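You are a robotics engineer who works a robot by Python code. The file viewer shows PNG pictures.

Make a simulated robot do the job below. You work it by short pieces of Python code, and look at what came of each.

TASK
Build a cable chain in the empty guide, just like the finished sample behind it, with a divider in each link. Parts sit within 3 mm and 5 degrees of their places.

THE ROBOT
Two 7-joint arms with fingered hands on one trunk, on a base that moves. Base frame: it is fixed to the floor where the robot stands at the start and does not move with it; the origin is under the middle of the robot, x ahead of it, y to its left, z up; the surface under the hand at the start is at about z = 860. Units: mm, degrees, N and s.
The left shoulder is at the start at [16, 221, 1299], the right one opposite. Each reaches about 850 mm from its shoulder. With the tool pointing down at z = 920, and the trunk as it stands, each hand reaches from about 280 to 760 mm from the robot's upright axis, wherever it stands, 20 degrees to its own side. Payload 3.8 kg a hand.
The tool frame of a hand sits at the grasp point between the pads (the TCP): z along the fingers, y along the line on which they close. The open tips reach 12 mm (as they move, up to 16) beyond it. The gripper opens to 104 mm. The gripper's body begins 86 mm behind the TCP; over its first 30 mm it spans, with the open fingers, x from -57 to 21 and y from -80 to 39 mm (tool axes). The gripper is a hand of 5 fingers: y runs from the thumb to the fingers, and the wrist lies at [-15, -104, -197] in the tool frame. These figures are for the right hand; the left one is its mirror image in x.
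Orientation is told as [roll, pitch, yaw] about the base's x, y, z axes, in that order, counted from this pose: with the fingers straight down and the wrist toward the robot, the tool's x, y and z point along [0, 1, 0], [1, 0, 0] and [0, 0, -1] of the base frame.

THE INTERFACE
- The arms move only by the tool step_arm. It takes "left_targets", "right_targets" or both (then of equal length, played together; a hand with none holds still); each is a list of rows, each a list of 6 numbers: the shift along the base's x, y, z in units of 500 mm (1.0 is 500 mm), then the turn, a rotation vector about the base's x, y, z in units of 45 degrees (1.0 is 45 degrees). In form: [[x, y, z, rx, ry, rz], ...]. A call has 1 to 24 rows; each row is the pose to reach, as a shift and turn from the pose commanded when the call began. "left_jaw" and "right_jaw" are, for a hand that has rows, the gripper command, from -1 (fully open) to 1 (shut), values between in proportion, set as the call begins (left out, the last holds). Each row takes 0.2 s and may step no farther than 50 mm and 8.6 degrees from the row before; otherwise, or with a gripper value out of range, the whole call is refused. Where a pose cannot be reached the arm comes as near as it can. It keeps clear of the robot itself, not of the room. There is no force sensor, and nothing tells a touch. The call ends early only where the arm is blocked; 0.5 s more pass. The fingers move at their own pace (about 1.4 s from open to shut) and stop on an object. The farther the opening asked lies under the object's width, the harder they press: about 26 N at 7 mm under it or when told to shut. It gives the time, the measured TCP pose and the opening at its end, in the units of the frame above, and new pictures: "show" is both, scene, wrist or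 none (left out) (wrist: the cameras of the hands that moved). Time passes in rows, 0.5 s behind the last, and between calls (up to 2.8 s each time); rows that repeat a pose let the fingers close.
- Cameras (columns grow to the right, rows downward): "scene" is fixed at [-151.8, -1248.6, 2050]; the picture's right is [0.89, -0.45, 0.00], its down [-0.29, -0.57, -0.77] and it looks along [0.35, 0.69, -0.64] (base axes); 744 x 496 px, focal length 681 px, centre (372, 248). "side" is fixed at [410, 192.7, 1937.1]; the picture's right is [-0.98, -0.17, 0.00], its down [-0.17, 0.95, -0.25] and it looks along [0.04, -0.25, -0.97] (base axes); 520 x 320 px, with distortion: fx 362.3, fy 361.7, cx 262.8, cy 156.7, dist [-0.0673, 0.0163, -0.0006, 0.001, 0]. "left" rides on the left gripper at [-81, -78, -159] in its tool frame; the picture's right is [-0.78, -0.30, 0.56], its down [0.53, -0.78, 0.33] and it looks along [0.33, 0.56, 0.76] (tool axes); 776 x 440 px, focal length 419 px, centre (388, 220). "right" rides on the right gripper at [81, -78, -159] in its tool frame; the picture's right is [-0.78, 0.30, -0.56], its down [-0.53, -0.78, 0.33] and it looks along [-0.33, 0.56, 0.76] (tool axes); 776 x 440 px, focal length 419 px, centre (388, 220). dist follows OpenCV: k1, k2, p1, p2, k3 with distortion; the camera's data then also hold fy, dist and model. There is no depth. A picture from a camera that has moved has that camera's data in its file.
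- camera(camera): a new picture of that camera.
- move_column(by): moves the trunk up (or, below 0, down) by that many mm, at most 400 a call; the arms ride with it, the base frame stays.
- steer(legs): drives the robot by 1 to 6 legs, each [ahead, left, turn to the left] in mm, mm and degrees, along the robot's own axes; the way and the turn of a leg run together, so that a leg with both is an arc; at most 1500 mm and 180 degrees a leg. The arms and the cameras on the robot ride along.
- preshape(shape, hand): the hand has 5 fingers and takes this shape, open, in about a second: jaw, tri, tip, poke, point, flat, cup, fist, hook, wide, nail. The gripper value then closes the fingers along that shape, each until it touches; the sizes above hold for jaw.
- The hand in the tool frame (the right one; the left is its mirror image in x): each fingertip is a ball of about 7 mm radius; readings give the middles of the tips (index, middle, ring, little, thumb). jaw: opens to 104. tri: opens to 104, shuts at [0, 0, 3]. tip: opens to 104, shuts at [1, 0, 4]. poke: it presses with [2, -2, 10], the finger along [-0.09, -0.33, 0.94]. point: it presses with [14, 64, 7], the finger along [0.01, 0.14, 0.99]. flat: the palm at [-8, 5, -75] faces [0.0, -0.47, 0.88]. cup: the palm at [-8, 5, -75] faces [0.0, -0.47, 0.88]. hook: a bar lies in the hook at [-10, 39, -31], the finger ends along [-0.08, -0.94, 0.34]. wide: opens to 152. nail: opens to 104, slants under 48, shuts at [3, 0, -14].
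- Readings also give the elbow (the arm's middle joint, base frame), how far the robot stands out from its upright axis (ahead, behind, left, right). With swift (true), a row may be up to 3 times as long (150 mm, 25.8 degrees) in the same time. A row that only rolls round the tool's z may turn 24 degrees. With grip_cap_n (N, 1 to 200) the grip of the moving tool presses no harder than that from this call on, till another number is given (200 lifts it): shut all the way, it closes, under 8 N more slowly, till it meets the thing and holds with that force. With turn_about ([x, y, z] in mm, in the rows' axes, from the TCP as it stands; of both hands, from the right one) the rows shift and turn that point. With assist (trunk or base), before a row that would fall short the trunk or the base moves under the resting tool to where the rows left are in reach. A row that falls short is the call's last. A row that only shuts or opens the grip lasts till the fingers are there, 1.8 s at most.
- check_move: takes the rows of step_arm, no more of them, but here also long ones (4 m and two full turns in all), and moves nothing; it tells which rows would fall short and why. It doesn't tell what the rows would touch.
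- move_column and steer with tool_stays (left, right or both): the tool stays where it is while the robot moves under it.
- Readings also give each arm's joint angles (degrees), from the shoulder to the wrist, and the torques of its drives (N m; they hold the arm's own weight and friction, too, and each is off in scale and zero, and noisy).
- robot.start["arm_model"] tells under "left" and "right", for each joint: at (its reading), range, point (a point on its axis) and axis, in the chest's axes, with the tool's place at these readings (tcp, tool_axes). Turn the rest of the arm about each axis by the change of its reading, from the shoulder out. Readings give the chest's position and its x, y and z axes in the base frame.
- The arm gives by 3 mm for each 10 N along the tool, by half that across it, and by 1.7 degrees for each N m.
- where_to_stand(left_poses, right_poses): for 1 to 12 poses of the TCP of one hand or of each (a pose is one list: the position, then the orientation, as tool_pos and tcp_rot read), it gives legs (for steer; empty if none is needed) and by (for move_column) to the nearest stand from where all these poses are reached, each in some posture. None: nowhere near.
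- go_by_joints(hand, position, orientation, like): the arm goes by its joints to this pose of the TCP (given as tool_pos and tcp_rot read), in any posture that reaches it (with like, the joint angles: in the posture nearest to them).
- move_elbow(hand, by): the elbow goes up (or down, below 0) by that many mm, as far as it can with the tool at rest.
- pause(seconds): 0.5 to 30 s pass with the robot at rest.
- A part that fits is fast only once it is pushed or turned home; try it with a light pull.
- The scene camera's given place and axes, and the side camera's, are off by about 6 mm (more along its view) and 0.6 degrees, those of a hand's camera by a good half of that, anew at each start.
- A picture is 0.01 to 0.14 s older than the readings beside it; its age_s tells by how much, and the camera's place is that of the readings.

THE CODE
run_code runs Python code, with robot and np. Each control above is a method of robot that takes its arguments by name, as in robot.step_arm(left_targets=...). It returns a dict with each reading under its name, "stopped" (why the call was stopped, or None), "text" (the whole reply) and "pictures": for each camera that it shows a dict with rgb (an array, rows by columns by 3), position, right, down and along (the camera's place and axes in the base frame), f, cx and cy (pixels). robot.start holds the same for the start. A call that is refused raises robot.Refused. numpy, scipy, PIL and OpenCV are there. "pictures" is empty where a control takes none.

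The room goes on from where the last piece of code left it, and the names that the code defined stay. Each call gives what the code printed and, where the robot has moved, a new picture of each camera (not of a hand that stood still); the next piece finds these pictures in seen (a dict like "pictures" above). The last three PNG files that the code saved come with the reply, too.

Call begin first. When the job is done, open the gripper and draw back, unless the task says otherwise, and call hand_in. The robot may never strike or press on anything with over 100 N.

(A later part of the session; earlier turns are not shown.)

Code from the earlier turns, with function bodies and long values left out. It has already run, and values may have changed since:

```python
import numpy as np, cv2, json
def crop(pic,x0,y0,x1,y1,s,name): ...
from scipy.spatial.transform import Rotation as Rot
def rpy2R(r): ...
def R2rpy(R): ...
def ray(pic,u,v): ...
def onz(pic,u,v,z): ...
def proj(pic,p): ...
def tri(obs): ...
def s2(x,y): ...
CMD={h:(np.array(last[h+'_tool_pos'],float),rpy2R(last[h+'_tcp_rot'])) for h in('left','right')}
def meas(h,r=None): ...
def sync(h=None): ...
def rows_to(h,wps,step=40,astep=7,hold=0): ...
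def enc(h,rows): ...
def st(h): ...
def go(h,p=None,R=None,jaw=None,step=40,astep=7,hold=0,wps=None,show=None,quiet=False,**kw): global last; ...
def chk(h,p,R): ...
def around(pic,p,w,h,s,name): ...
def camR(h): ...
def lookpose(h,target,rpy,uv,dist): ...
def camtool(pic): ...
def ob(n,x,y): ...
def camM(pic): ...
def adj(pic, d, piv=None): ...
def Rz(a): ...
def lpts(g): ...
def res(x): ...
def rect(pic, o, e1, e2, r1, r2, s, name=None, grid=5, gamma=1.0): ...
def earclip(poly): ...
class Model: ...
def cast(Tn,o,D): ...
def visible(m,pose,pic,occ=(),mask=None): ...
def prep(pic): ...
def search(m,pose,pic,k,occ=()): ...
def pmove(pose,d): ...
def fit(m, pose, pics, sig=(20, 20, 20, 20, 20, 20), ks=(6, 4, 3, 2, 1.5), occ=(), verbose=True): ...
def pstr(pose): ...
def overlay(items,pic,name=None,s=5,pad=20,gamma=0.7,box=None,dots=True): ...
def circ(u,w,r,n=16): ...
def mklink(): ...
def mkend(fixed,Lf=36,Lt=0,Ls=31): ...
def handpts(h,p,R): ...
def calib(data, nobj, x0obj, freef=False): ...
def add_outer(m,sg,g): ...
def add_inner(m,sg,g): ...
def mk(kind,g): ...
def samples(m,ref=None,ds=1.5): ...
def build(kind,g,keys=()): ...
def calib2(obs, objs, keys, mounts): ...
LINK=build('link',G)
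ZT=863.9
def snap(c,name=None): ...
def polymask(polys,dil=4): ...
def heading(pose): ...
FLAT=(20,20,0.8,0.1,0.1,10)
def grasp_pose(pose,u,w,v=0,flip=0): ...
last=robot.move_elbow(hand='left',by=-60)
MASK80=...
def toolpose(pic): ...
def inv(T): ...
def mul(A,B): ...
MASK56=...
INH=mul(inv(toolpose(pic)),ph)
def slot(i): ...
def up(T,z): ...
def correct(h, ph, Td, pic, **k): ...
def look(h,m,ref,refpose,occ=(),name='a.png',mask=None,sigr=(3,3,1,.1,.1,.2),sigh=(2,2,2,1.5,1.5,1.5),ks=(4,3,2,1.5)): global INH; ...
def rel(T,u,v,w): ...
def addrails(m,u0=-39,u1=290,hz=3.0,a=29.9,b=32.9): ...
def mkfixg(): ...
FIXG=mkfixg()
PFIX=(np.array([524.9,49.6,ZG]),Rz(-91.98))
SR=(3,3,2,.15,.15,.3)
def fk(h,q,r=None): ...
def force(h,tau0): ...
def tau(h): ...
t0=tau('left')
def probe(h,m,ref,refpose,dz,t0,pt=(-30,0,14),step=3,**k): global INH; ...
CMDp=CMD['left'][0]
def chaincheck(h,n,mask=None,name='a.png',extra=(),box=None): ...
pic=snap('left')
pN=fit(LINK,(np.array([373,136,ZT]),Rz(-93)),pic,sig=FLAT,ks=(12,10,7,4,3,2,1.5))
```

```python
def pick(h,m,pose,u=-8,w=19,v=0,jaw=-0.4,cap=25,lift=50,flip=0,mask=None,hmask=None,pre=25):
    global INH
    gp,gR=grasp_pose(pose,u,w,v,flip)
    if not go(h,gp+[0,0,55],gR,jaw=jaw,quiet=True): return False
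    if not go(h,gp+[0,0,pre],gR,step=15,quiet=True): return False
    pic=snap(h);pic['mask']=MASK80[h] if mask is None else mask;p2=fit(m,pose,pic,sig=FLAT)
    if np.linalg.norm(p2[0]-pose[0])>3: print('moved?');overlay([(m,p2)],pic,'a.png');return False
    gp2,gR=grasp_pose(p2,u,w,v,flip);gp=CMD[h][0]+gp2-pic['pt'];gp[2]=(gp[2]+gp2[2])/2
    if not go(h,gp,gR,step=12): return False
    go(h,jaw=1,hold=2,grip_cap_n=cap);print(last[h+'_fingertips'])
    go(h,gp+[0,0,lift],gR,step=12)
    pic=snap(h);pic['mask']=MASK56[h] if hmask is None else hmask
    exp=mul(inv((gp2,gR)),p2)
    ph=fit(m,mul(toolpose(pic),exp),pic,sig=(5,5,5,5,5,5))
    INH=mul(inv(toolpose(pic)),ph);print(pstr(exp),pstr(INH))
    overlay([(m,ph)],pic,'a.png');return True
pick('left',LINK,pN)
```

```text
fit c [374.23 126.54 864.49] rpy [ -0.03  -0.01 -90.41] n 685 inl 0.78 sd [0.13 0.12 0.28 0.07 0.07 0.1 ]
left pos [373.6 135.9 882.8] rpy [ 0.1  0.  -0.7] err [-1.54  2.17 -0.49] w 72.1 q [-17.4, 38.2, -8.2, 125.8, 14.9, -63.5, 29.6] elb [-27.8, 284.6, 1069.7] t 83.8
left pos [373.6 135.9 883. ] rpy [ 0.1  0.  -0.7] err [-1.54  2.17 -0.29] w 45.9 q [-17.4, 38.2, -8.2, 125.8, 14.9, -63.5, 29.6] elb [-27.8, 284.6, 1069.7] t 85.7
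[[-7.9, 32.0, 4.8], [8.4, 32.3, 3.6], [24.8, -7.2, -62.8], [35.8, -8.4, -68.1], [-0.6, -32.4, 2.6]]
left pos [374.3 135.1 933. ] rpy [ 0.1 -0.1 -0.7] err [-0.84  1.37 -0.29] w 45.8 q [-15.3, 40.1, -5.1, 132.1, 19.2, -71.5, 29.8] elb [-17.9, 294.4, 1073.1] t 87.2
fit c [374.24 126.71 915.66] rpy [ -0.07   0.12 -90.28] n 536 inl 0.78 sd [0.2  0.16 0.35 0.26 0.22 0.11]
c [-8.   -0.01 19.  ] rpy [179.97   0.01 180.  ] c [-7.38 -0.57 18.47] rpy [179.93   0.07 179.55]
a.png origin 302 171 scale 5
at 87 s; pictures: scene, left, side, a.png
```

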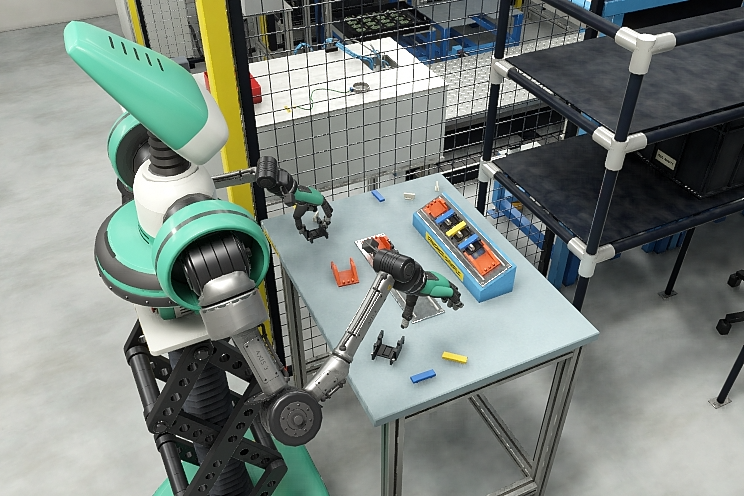

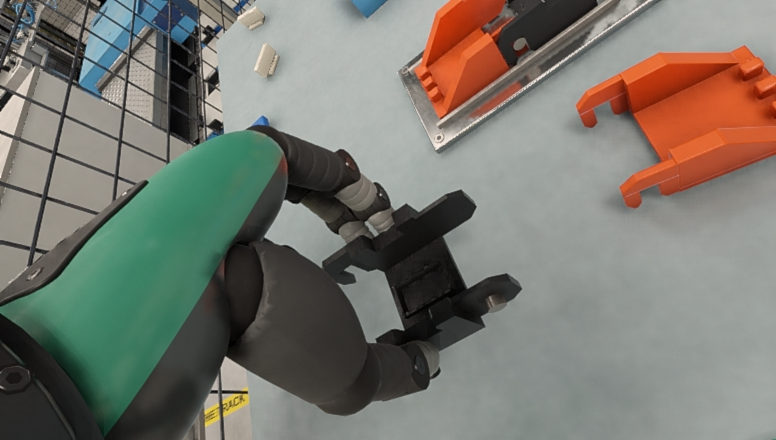

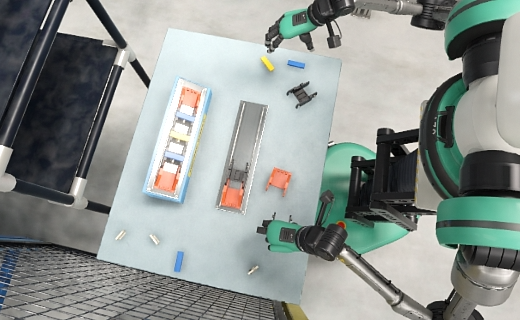

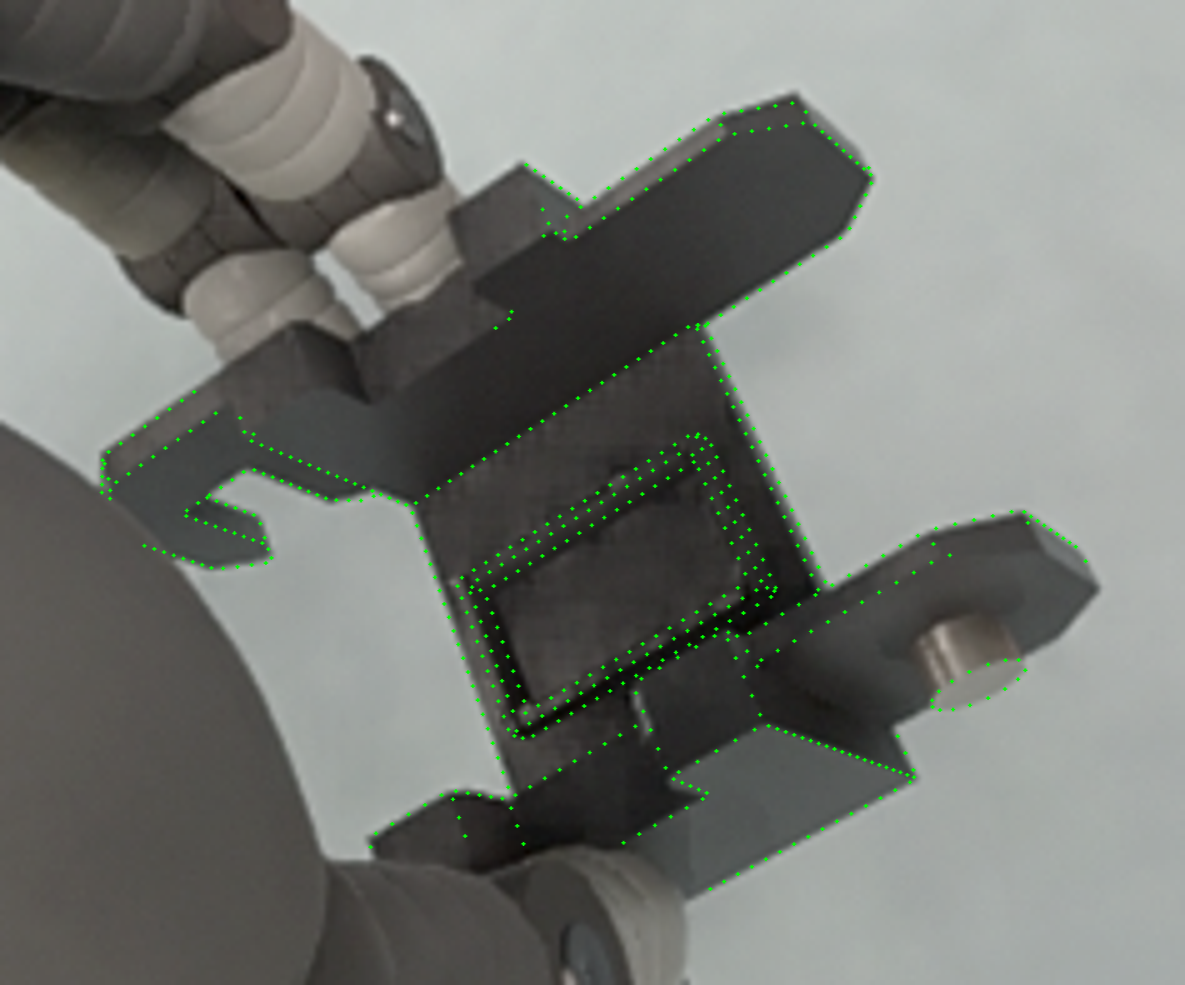

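```python
def merge(parts):
    m=Model()
    for p,off in parts:
        off=np.array(off,float);m.T+=list(np.array(p.T,float)+off);m.E+=[(np.array(a)+off,np.array(b)+off) for a,b in p.E]
    return m.done()
REF1=merge([(FIXG,[0,0,0]),(LINK,[59.8,0,0])])
def hover(h,Td,zc=960):
    T=mul(Td,inv(INH));p=CMD[h][0]
    return go(h,wps=[(np.r_[p[:2],max(zc,p[2])],CMD[h][1]),(np.r_[T[0][:2],max(zc,T[0][2])],T[1]),T])
BOX=(290,160,600,420)
def lk(h,m,ref,box=None,**k):
    pic,ph,pr=look(h,m,ref,PFIX,sigr=SR,name=None,**k)
    overlay([(m,ph),(ref,pr)],pic,'a.png',box=box or (BOX if h=='left' else (776-BOX[2],BOX[1],776-BOX[0],BOX[3])));return pic,ph,pr
hover('left',up(slot(2),36))
pic,ph,pr=lk('left',LINK,REF1)
correct('left',ph,rel(pr,119.8,0,29),pic,step=5)
pic,ph,pr=lk('left',LINK,REF1)
```

```text
left pos [521.1 -61.5 922.8] rpy [ 0.3 -0.1 -2.3] err [-0.52  1.5  -1.88] w 45.3 q [26.8, 12.2, -37.7, 94.9, 3.5, -77.6, 36.6] elb [161.8, 153.8, 1046.3] t 89.4
fit c [519.53 -69.67 905.16] rpy [ -0.16   0.35 -92.21] n 561 inl 0.80 sd [0.2  0.16 0.36 0.25 0.24 0.12]
fit c [525.28  49.35 870.46] rpy [ -0.     0.   -92.06] n 542 inl 0.73 sd [0.22 0.25 0.42 0.09 0.1  0.06]
rel c [119.15  -1.48  34.71] rpy [-0.16  0.35 -0.15] | inhand c [-7.11 -0.83 18.27] rpy [179.79  -0.15 179.85]
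a.png origin 290 160 scale 4.194
left pos [522.4 -62.5 918.6] rpy [ 0.2 -0.1 -2.3] err [-0.6   1.09 -0.33] w 45.3 q [26.9, 11.9, -37.8, 93.7, 3.3, -76.5, 36.7] elb [165.1, 152.6, 1045.6] t 90.1
fit c [522.11 -68.82 900.37] rpy [ -0.22   0.31 -92.13] n 562 inl 0.77 sd [0.2  0.16 0.35 0.25 0.24 0.11]
fit c [524.59  49.82 870.85] rpy [ -0.    -0.01 -91.95] n 526 inl 0.69 sd [0.21 0.29 0.41 0.09 0.1  0.06]
rel c [118.66   1.55  29.51] rpy [-0.22  0.31 -0.18] | inhand c [-7.1  -0.85 18.25] rpy [179.72  -0.21 179.88]
a.png origin 290 160 scale 4.194
at 90 s; pictures: scene, left, side, a.png
```

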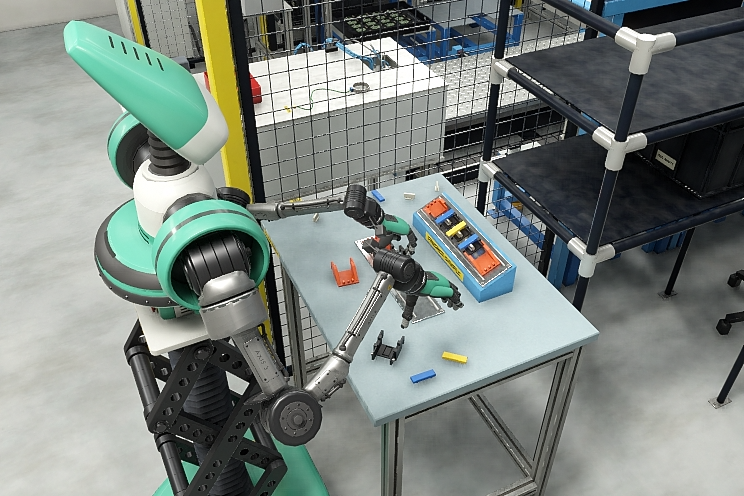

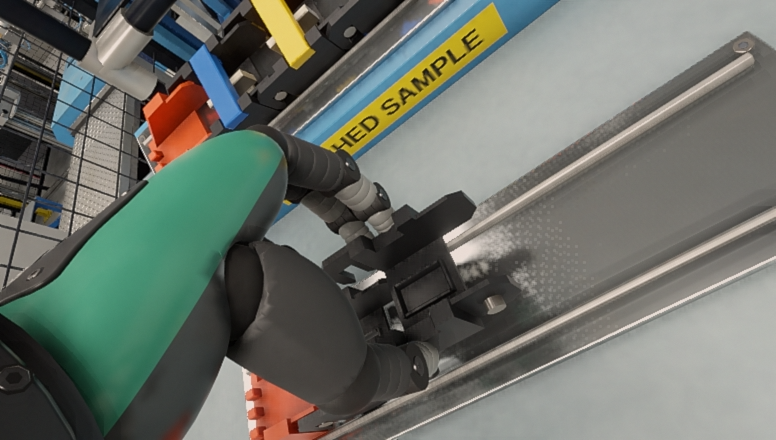

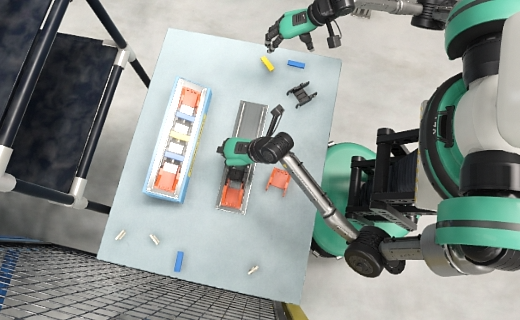

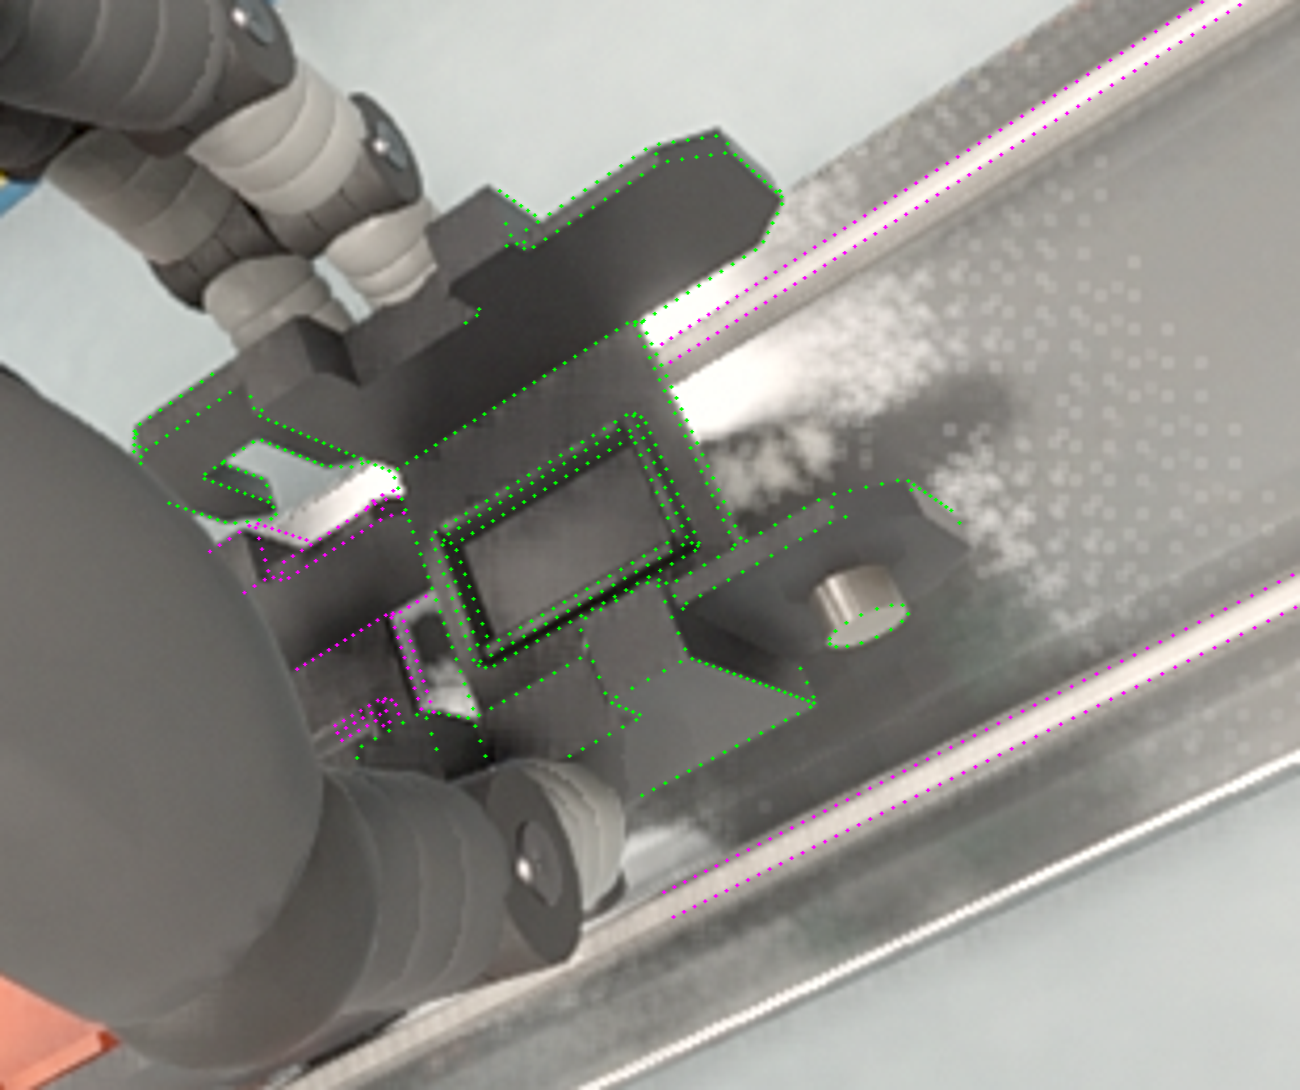

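```python
def servo(h,m,ref,u,w,v=0,tol=0.55,n=5,gain=0.6,pt=(-30,0,14),yaw=0,**k):
    global pic,ph,pr
    for i in range(n):
        r=mul(inv(pr),ph);Tr=(np.array([u,v,w]),Rz(yaw));pt_=np.array(pt,float)
        e=(Tr[0]+Tr[1]@pt_)-(r[0]+r[1]@pt_);rv=Rot.from_matrix(Tr[1]@r[1].T).as_rotvec(degrees=True)
        if max(abs(e[0]),abs(e[1]))<tol and abs(rv[2])<0.6 and abs(e[2])<1.2 and np.abs(rv[:2]).max()<1.2: return True
        D=Rot.from_rotvec(pr[1]@rv*0.8,degrees=True).as_matrix();P_=ph[0]+ph[1]@pt_
        sh=pr[1]@(e*[gain if abs(e[0])<2.5 else 0.85,gain if abs(e[1])<2.5 else 0.85,1])+(D-np.eye(3))@(pic['pt']-P_)
        go(h,CMD[h][0]+sh,D@CMD[h][1],step=4,quiet=True)
        pic,ph,pr=lk(h,m,ref,**k)
    return False
_fit=fit
def fit(*a,verbose=False,**k): return _fit(*a,verbose=verbose,**k)
print(servo('left',LINK,REF1,119.8,28))
```

```text
rel c [121.25   0.22  27.76] rpy [ 0.09 -0.24 -0.17] | inhand c [-7.07 -0.83 18.31] rpy [179.71  -0.19 179.89]
a.png origin 290 160 scale 4.194
rel c [121.45   0.43  28.02] rpy [ 0.15 -0.29 -0.16] | inhand c [-7.05 -0.8  18.35] rpy [179.74  -0.18 179.89]
a.png origin 290 160 scale 4.194
rel c [119.82   0.02  28.77] rpy [-0.08  0.25  0.32] | inhand c [-7.1  -0.84 18.27] rpy [179.77  -0.15 179.87]
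a.png origin 290 160 scale 4.194
True
at 91 s; pictures: scene, side, a.png
```

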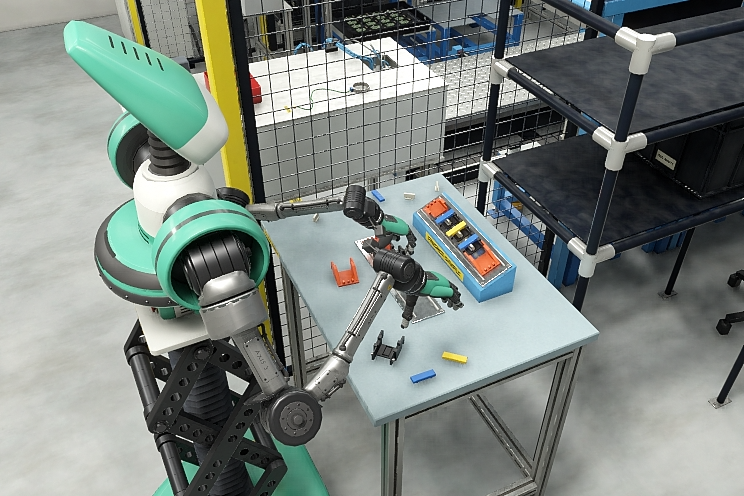

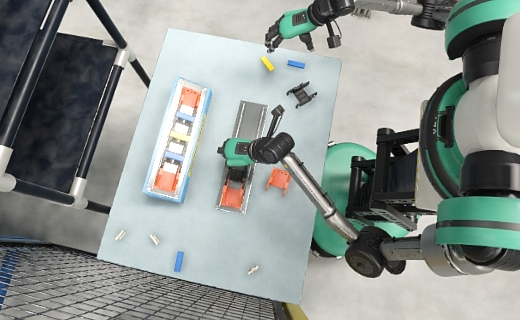

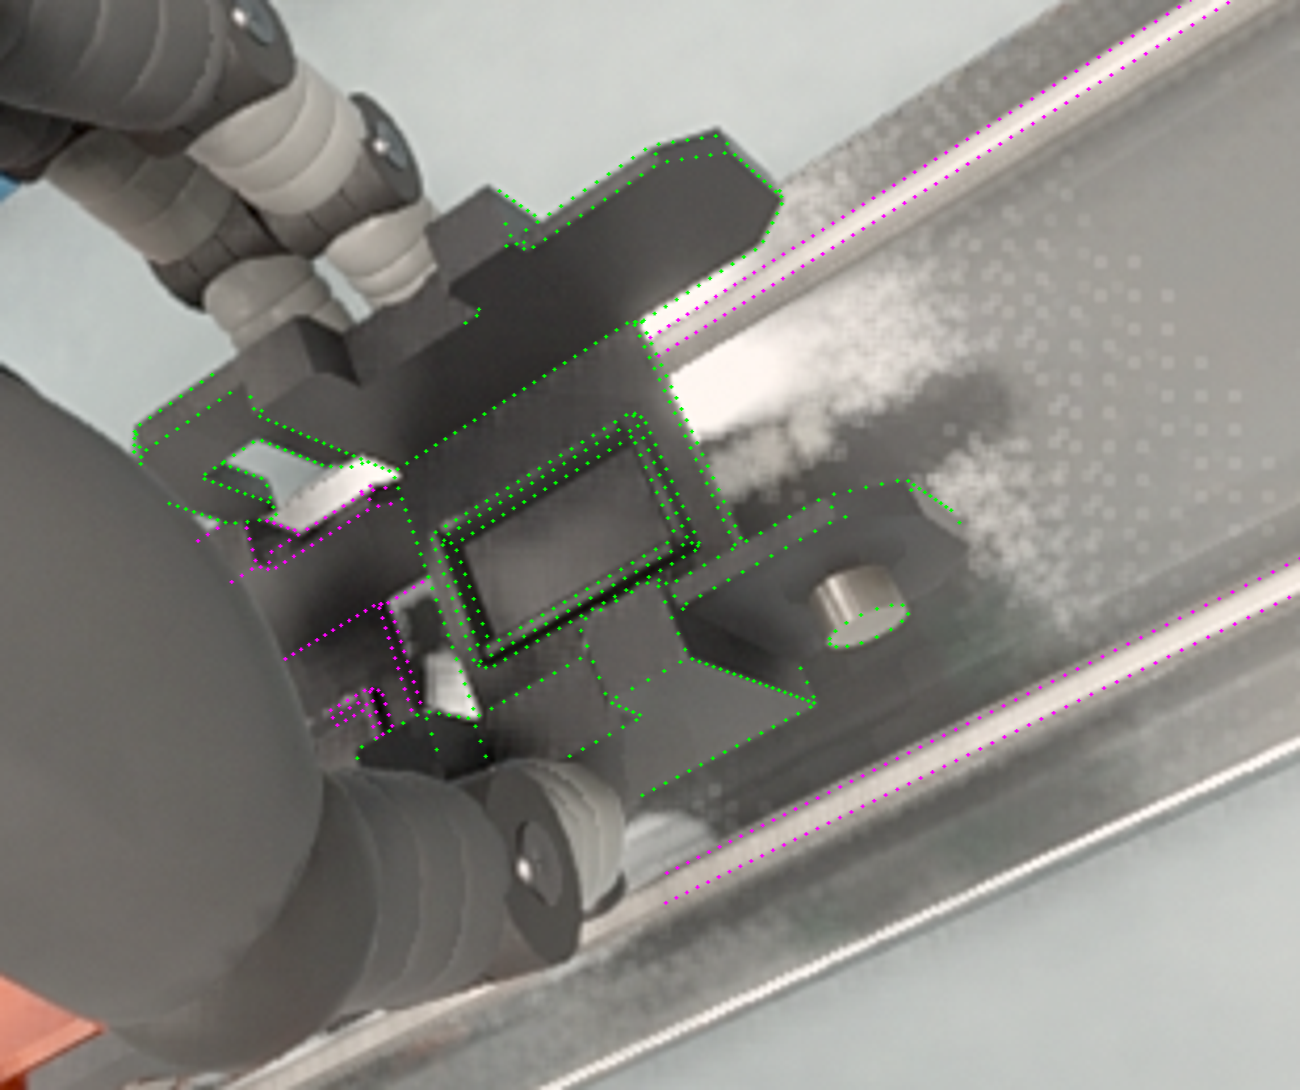

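```python
def descend(h,m,ref,u,ws,pt=(-30,0,14),v=0,gain=0.4,lagmax=2.2,**k):
    global pic,ph,pr
    t0=tau(h)
    for w in ws:
        r=mul(inv(pr),ph);pt_=np.array(pt,float);e=(np.array([u,v,w])+pt_)-(r[0]+r[1]@pt_)
        e[2]=w-r[0][2]
        sh=pr[1]@(e*[gain*(abs(e[0])>.4),gain*(abs(e[1])>.4),1])
        go(h,CMD[h][0]+sh,step=3,quiet=True)
        pic,ph,pr=lk(h,m,ref,**k);print('   want',w,'F',force(h,t0))
        if mul(inv(pr),ph)[0][2]-w>lagmax: print('LAG');return False
    return True
print(descend('left',LINK,REF1,119.8,[23,18,12,6,1.5]))
```

```text
rel c [119.6   -0.29  22.27] rpy [-0.02  0.34  0.36] | inhand c [-7.05 -0.79 18.32] rpy [179.86  -0.23 179.86]
a.png origin 290 160 scale 4.194
   want 23 F [-1.54  0.25  1.05]
rel c [118.97  -0.41  17.89] rpy [-0.03  0.39  0.39] | inhand c [-6.99 -0.69 18.47] rpy [179.9   -0.17 179.87]
a.png origin 290 160 scale 4.194
   want 18 F [-3.06  1.61  1.51]
rel c [118.9    0.12  11.98] rpy [-0.11  0.36  0.37] | inhand c [-7.02 -0.78 18.38] rpy [179.8   -0.25 179.87]
a.png origin 290 160 scale 4.194
   want 12 F [-1.9   1.21  0.58]
rel c [119.63   0.54   5.71] rpy [-0.06  0.34  0.32] | inhand c [-7.01 -0.74 18.34] rpy [179.9   -0.23 179.94]
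a.png origin 290 160 scale 4.194
   want 6 F [-1.44  0.14  0.42]
rel c [120.06   0.15   2.51] rpy [-0.    0.31  0.33] | inhand c [-7.02 -0.7  18.31] rpy [179.99  -0.14 179.94]
a.png origin 290 160 scale 4.194
   want 1.5 F [-4.14  1.92  2.25]
True
at 95 s; pictures: scene, left, side, a.png
```

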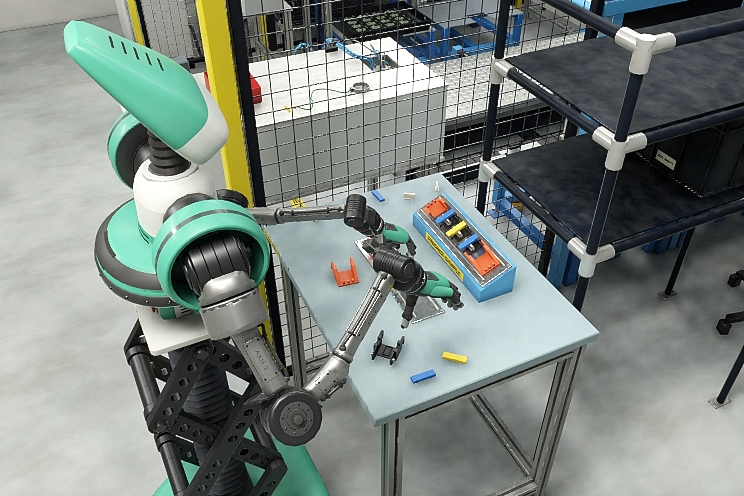

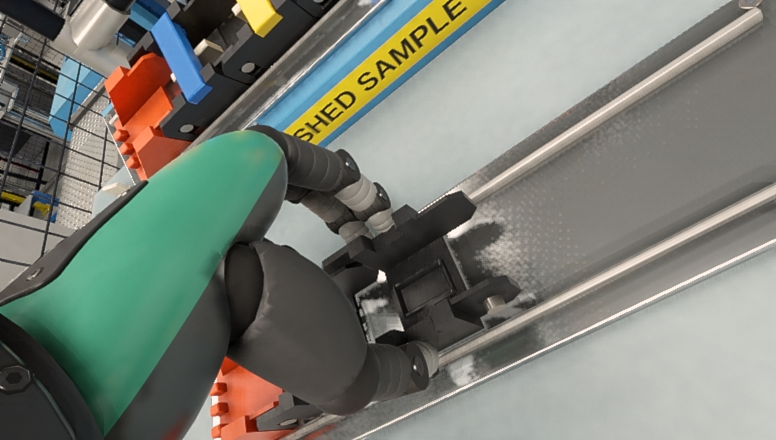

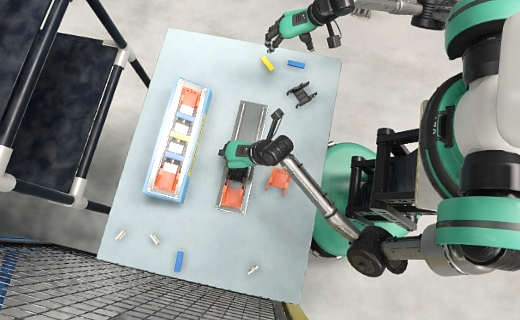

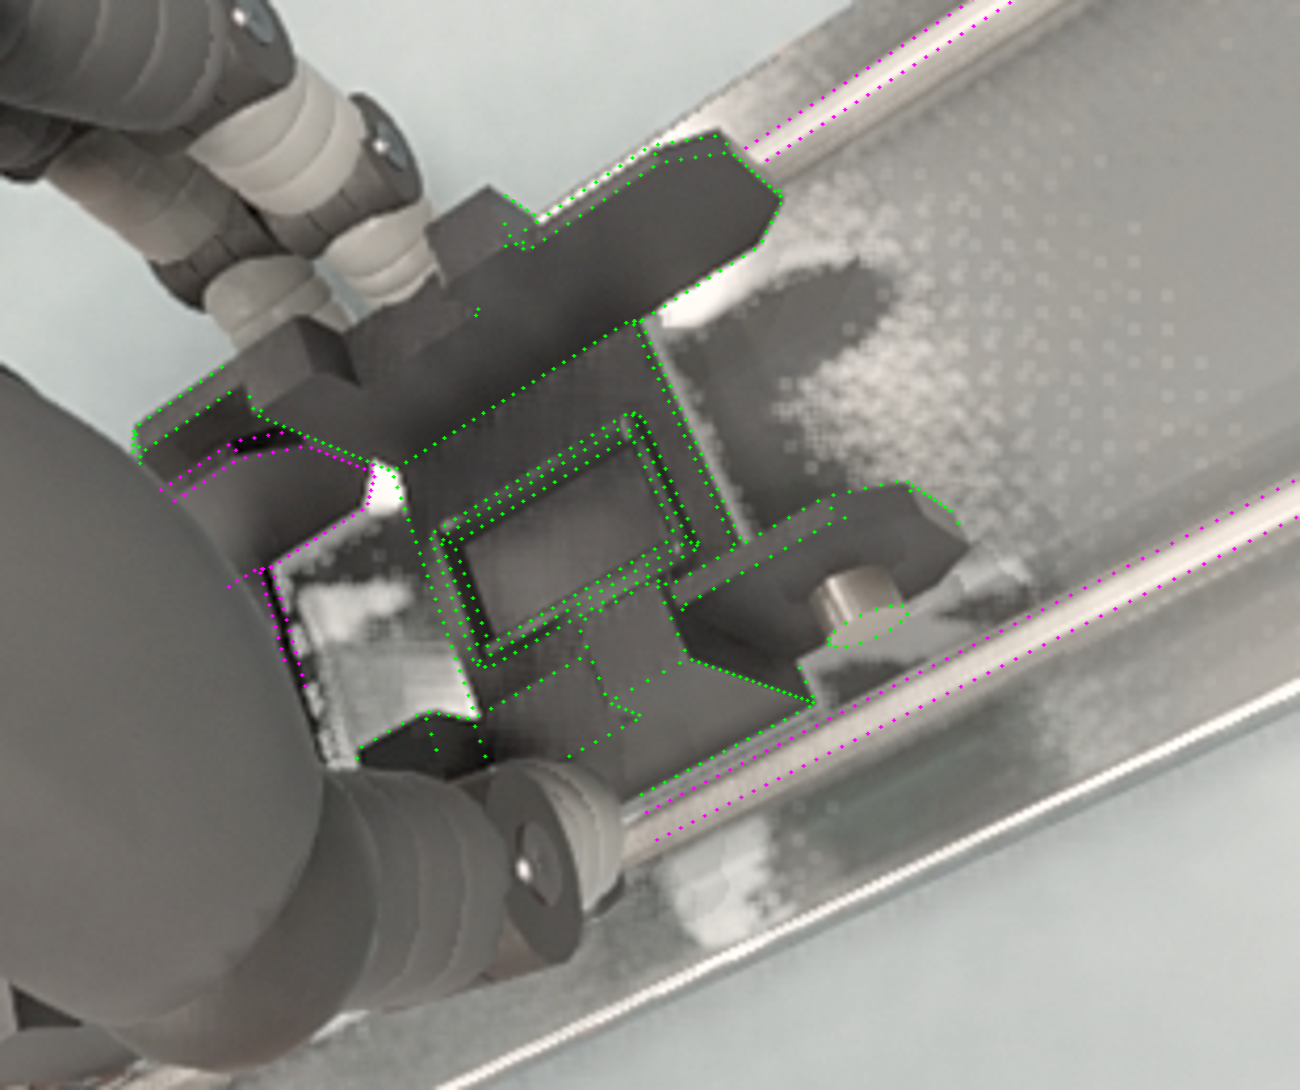

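```python
t0=tau('left')
pic,ph,pr=probe('left',LINK,REF1,PFIX,-3,t0)
pic,ph,pr=probe('left',LINK,REF1,PFIX,-7,t0)
pic,ph,pr=probe('left',LINK,REF1,PFIX,6.5,t0)
go('left',jaw=-0.4,hold=2)
go('left',CMD['left'][0]+[0,0,45],step=12)
go('left',[500,60,960],[0,0,-3])
pic,pr,out=chaincheck('left',2,box=(400,40,776,370))
```

```text
cmdz 888.6 F [ 2.62 -1.11 -2.8 ] rel c [120.03  -0.16   0.97] rpy [-0.3  -0.22  0.08] pt [89.97 -0.14 14.85] inh [-7.2  -0.75 18.29]
cmdz 881.6 F [  5.7   -3.72 -14.09] rel c [119.78   0.33   0.19] rpy [-0.33 -0.33 -0.36] pt [89.7   0.6  14.01] inh [-6.82 -1.16 17.68]
cmdz 888.1 F [ 2.31 -0.98 -4.66] rel c [120.01   0.06   0.57] rpy [-0.4  -0.3  -0.33] pt [89.94  0.34 14.41] inh [-6.93 -1.27 17.85]
left pos [521.8 -62.4 886.9] rpy [ 0.2 -0.1 -1.8] err [-0.34  0.64 -1.16] w 74.8 q [25.0, 11.6, -38.4, 90.3, 1.4, -72.1, 37.9] elb [158.1, 150.6, 1044.1] t 99.2
left pos [520.4 -61.9 932.6] rpy [ 0.3 -0.2 -1.8] err [-1.74  1.14 -0.46] w 74.8 q [27.6, 12.4, -37.8, 95.9, 3.8, -79.1, 37.2] elb [166.5, 155.3, 1049.5] t 100.4
left pos [498.3  61.  958.4] rpy [ 0.2  0.1 -3. ] err [-1.7  1.  -1.6] w 74.8 q [19.5, 28.4, -24.8, 109.8, 17.6, -79.5, 28.4] elb [124.0, 236.1, 1056.7] t 101.7
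1 c [59.75  0.15 -0.03] rpy [-0.48 -0.03  0.17]
2 c [119.69   0.46  -0.22] rpy [-0.51  0.01 -0.3 ]
a.png origin 400 40 scale 3.333
at 102 s; pictures: scene, left, side, a.png
```

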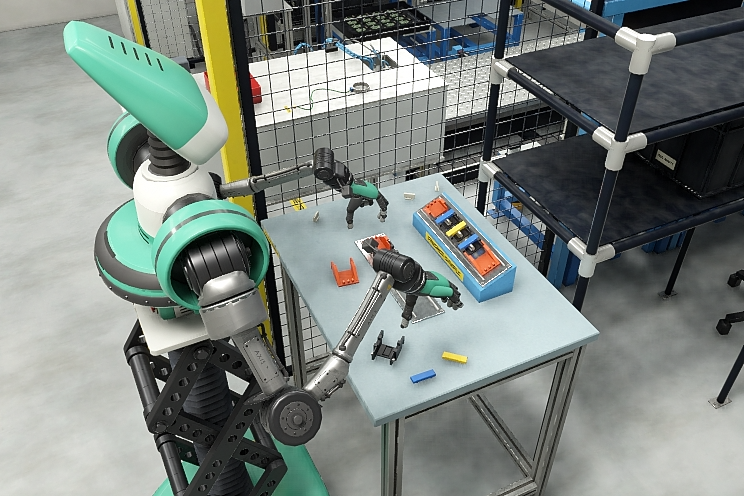

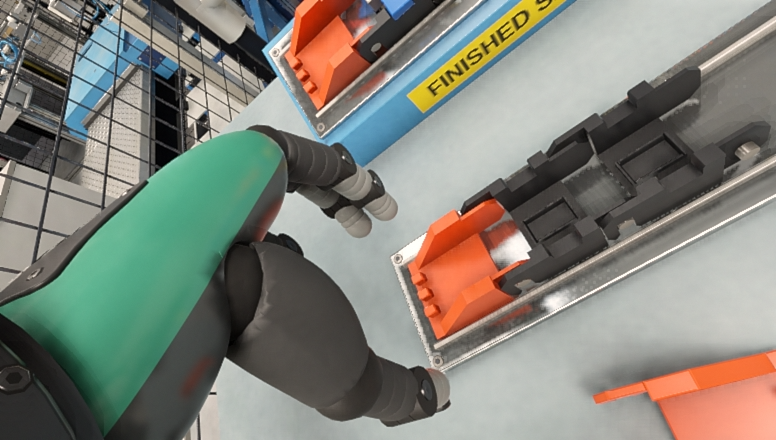

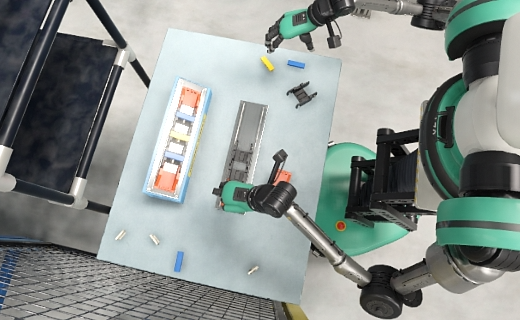

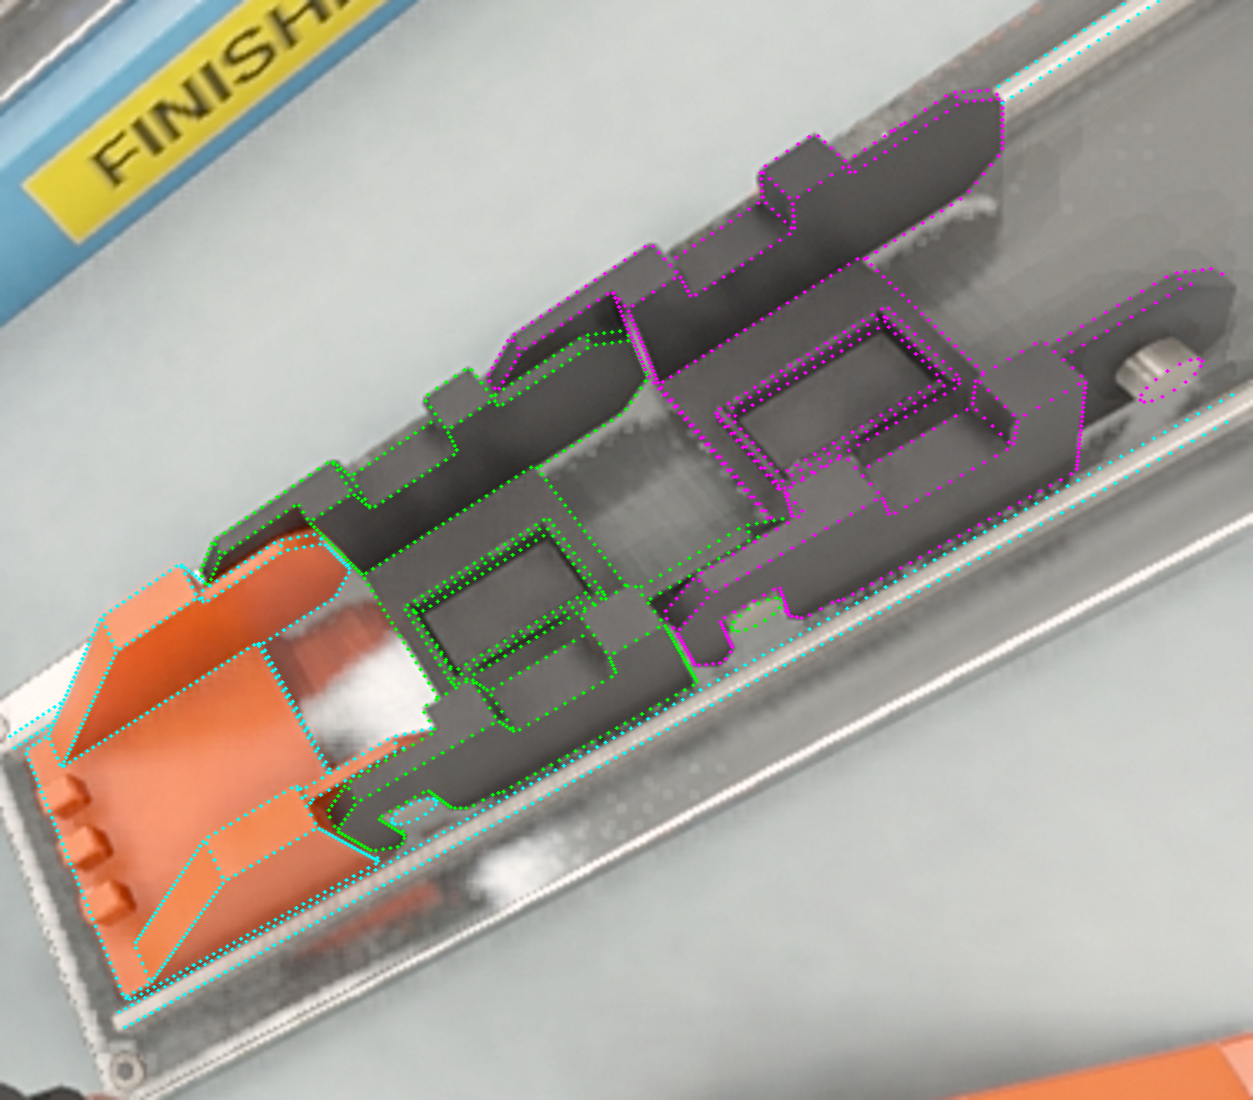

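```python
go('left',[490,170,1000],[0,0,-3])
last=robot.preshape(shape='tri',hand='right')
pR=(np.array([370.8,-300.4,ZT]),Rz(222))
gp,gR=grasp_pose(pR,-8,19);print(gp,R2rpy(gR))
for dz in(0,55,90): print(chk('right',gp+[0,0,dz],gR).split('\n')[0])
print(st('right'))
```

```text
left pos [490.4 170.4 999.4] rpy [ 0.1  0.  -3. ] err [ 0.4  0.4 -0.6] w 74.8 q [14.2, 40.8, -9.4, 113.3, 33.7, -78.7, 19.4] elb [94.8, 297.9, 1086.8] t 102.9
[ 376.75 -295.05  882.9 ] [  0.   0. -48.]
every row is in reach
every row is in reach
every row is in reach
right pos [ 428.8 -364.3 1021.9] rpy [ 0.2 -0.1  9.9] err [-0.8 -3.7  0.4] w 101.9 q [4.7, 39.7, -2.5, 127.5, 36.3, -84.1, 16.3] elb [61.7, -517.9, 1075.8] t 103.8
at 104 s; pictures: scene, left, side
```

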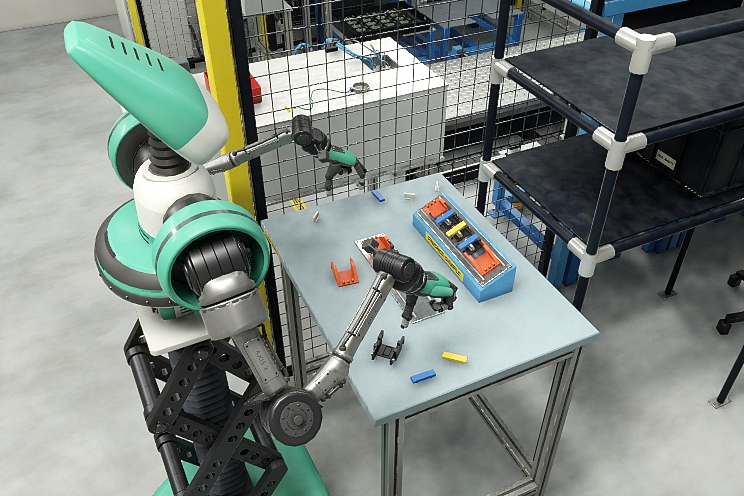

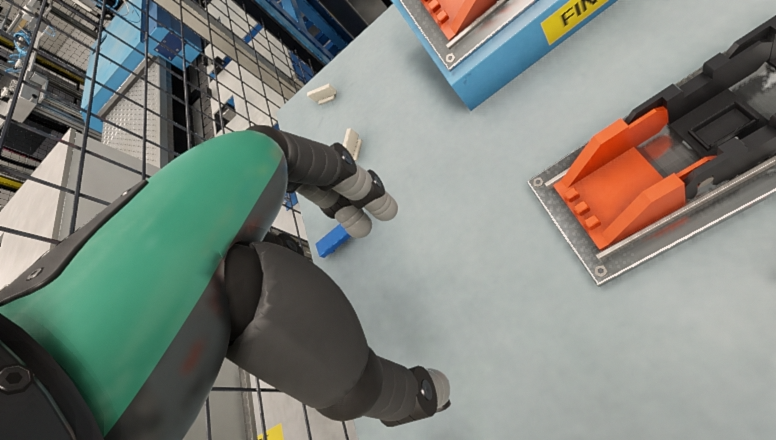

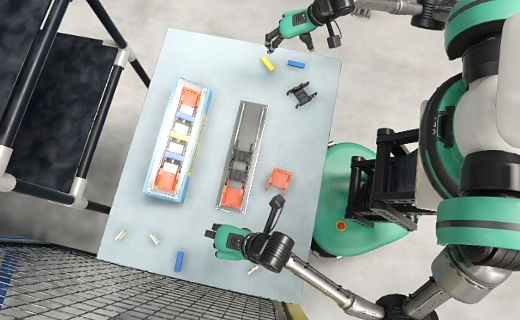

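```python
CMD['right']=(CMD['right'][0]+[-0.5,-3.2,0.1],CMD['right'][1])
MASK80['right']=MASK80['left'][:,::-1].copy();MASK56['right']=MASK56['left'][:,::-1].copy()
go('right',gp+[0,0,75],gR,jaw=-0.4)
pic=snap('right');pic['mask']=MASK80['right']
pR=fit(LINK,pR,pic,sig=FLAT,verbose=True);overlay([(LINK,pR)],pic,'a.png')
```

```text
right pos [ 375.9 -294.8  958.2] rpy [  0.2   0.  -48.2] err [-0.85  0.25  0.3 ] w 73.4 q [3.9, 17.0, -28.2, 127.2, -21.3, -111.3, 68.4] elb [55.2, -407.5, 1015.7] t 106.1
fit c [ 371.62 -300.53  864.28] rpy [   0.      0.01 -138.05] n 662 inl 0.75 sd [0.07 0.18 0.37 0.07 0.07 0.14]
a.png origin 212 233 scale 5
at 106 s; pictures: scene, right, side, a.png
```

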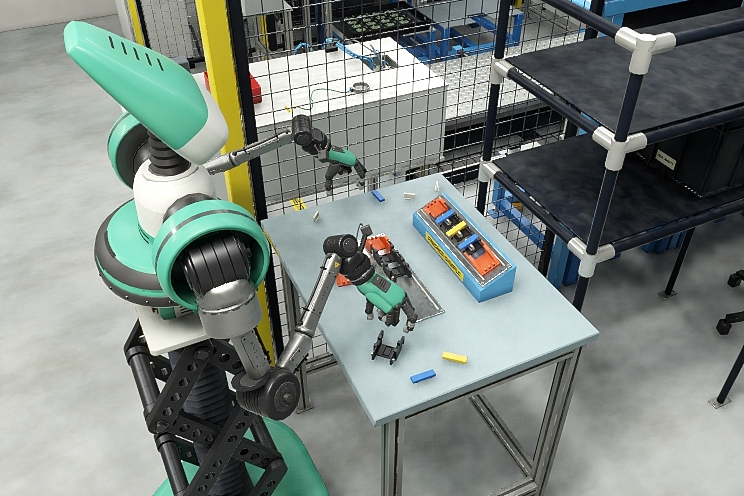

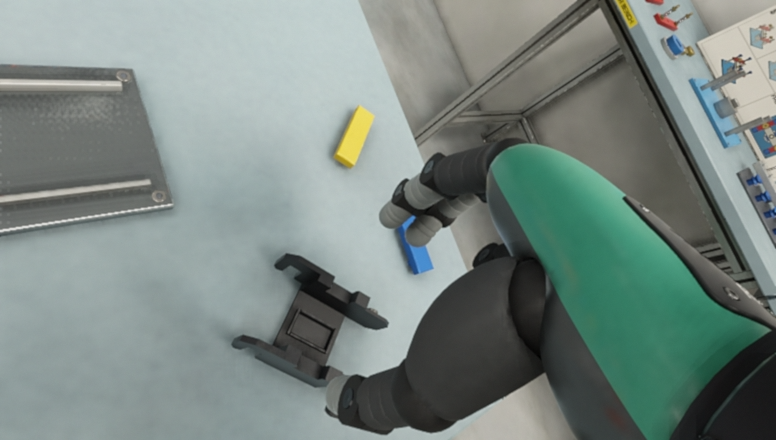

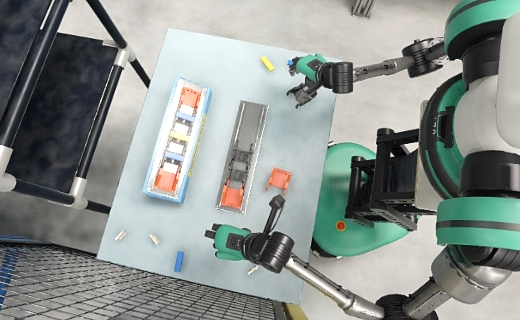

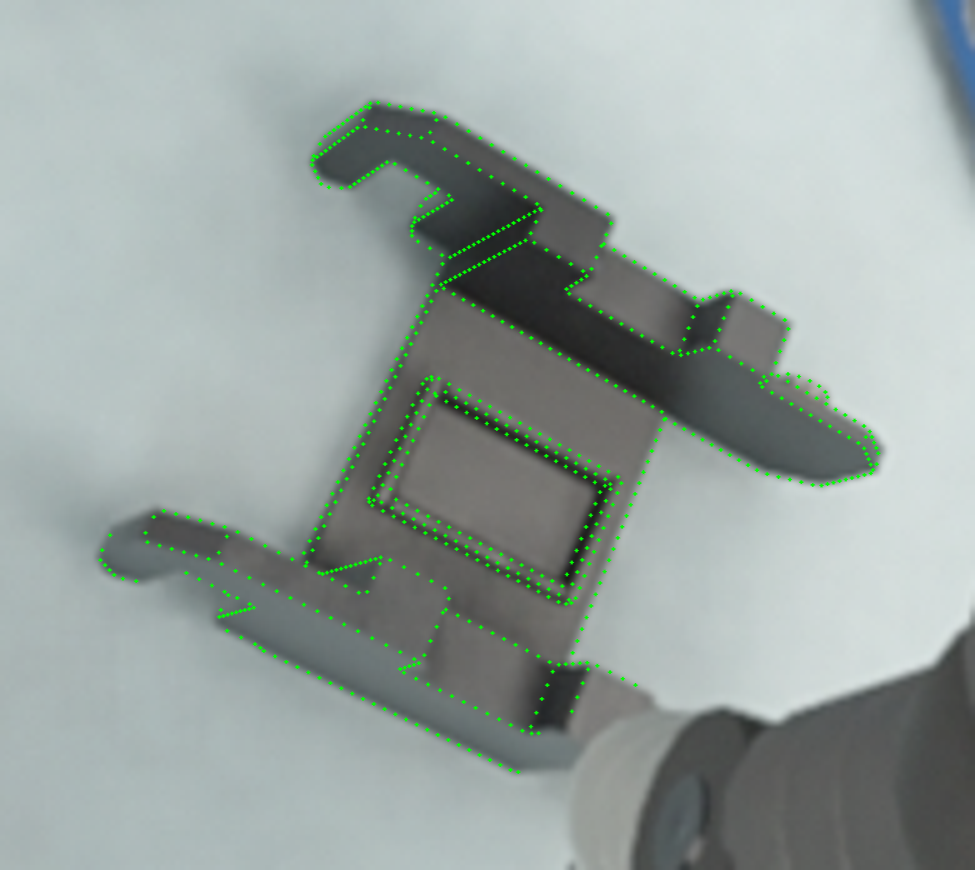

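```python
print(pick('right',LINK,pR,u=-3))
```

```text
right pos [ 371.2 -296.3  882.7] rpy [  0.    0.1 -47.8] err [-0.93  0.79 -0.55] w 73.4 q [-2.2, 18.6, -29.5, 119.3, -22.3, -99.4, 75.3] elb [25.5, -411.5, 1015.0] t 108.8
right pos [ 371.4 -296.3  882.9] rpy [  0.    0.1 -47.8] err [-0.73  0.79 -0.35] w 46.8 q [-2.2, 18.6, -29.5, 119.3, -22.3, -99.4, 75.3] elb [25.5, -411.5, 1015.0] t 110.5
[[8.5, 30.9, 3.5], [-9.1, 30.8, 3.7], [-25.6, -7.3, -60.4], [-36.0, -8.3, -65.7], [0.5, -32.8, 3.6]]
right pos [ 372.  -296.   933.2] rpy [  0.1   0.1 -47.9] err [-0.13  1.09 -0.05] w 45.1 q [1.2, 18.4, -28.9, 125.3, -21.1, -107.4, 71.3] elb [44.2, -412.7, 1018.3] t 112.0
c [-3.  0. 19.] rpy [-180.     -0.01 -180.  ] c [-2.28 -1.75 18.54] rpy [-179.89   -0.55 -179.06]
a.png origin 249 183 scale 5
True
at 112 s; pictures: scene, right, side, a.png
```

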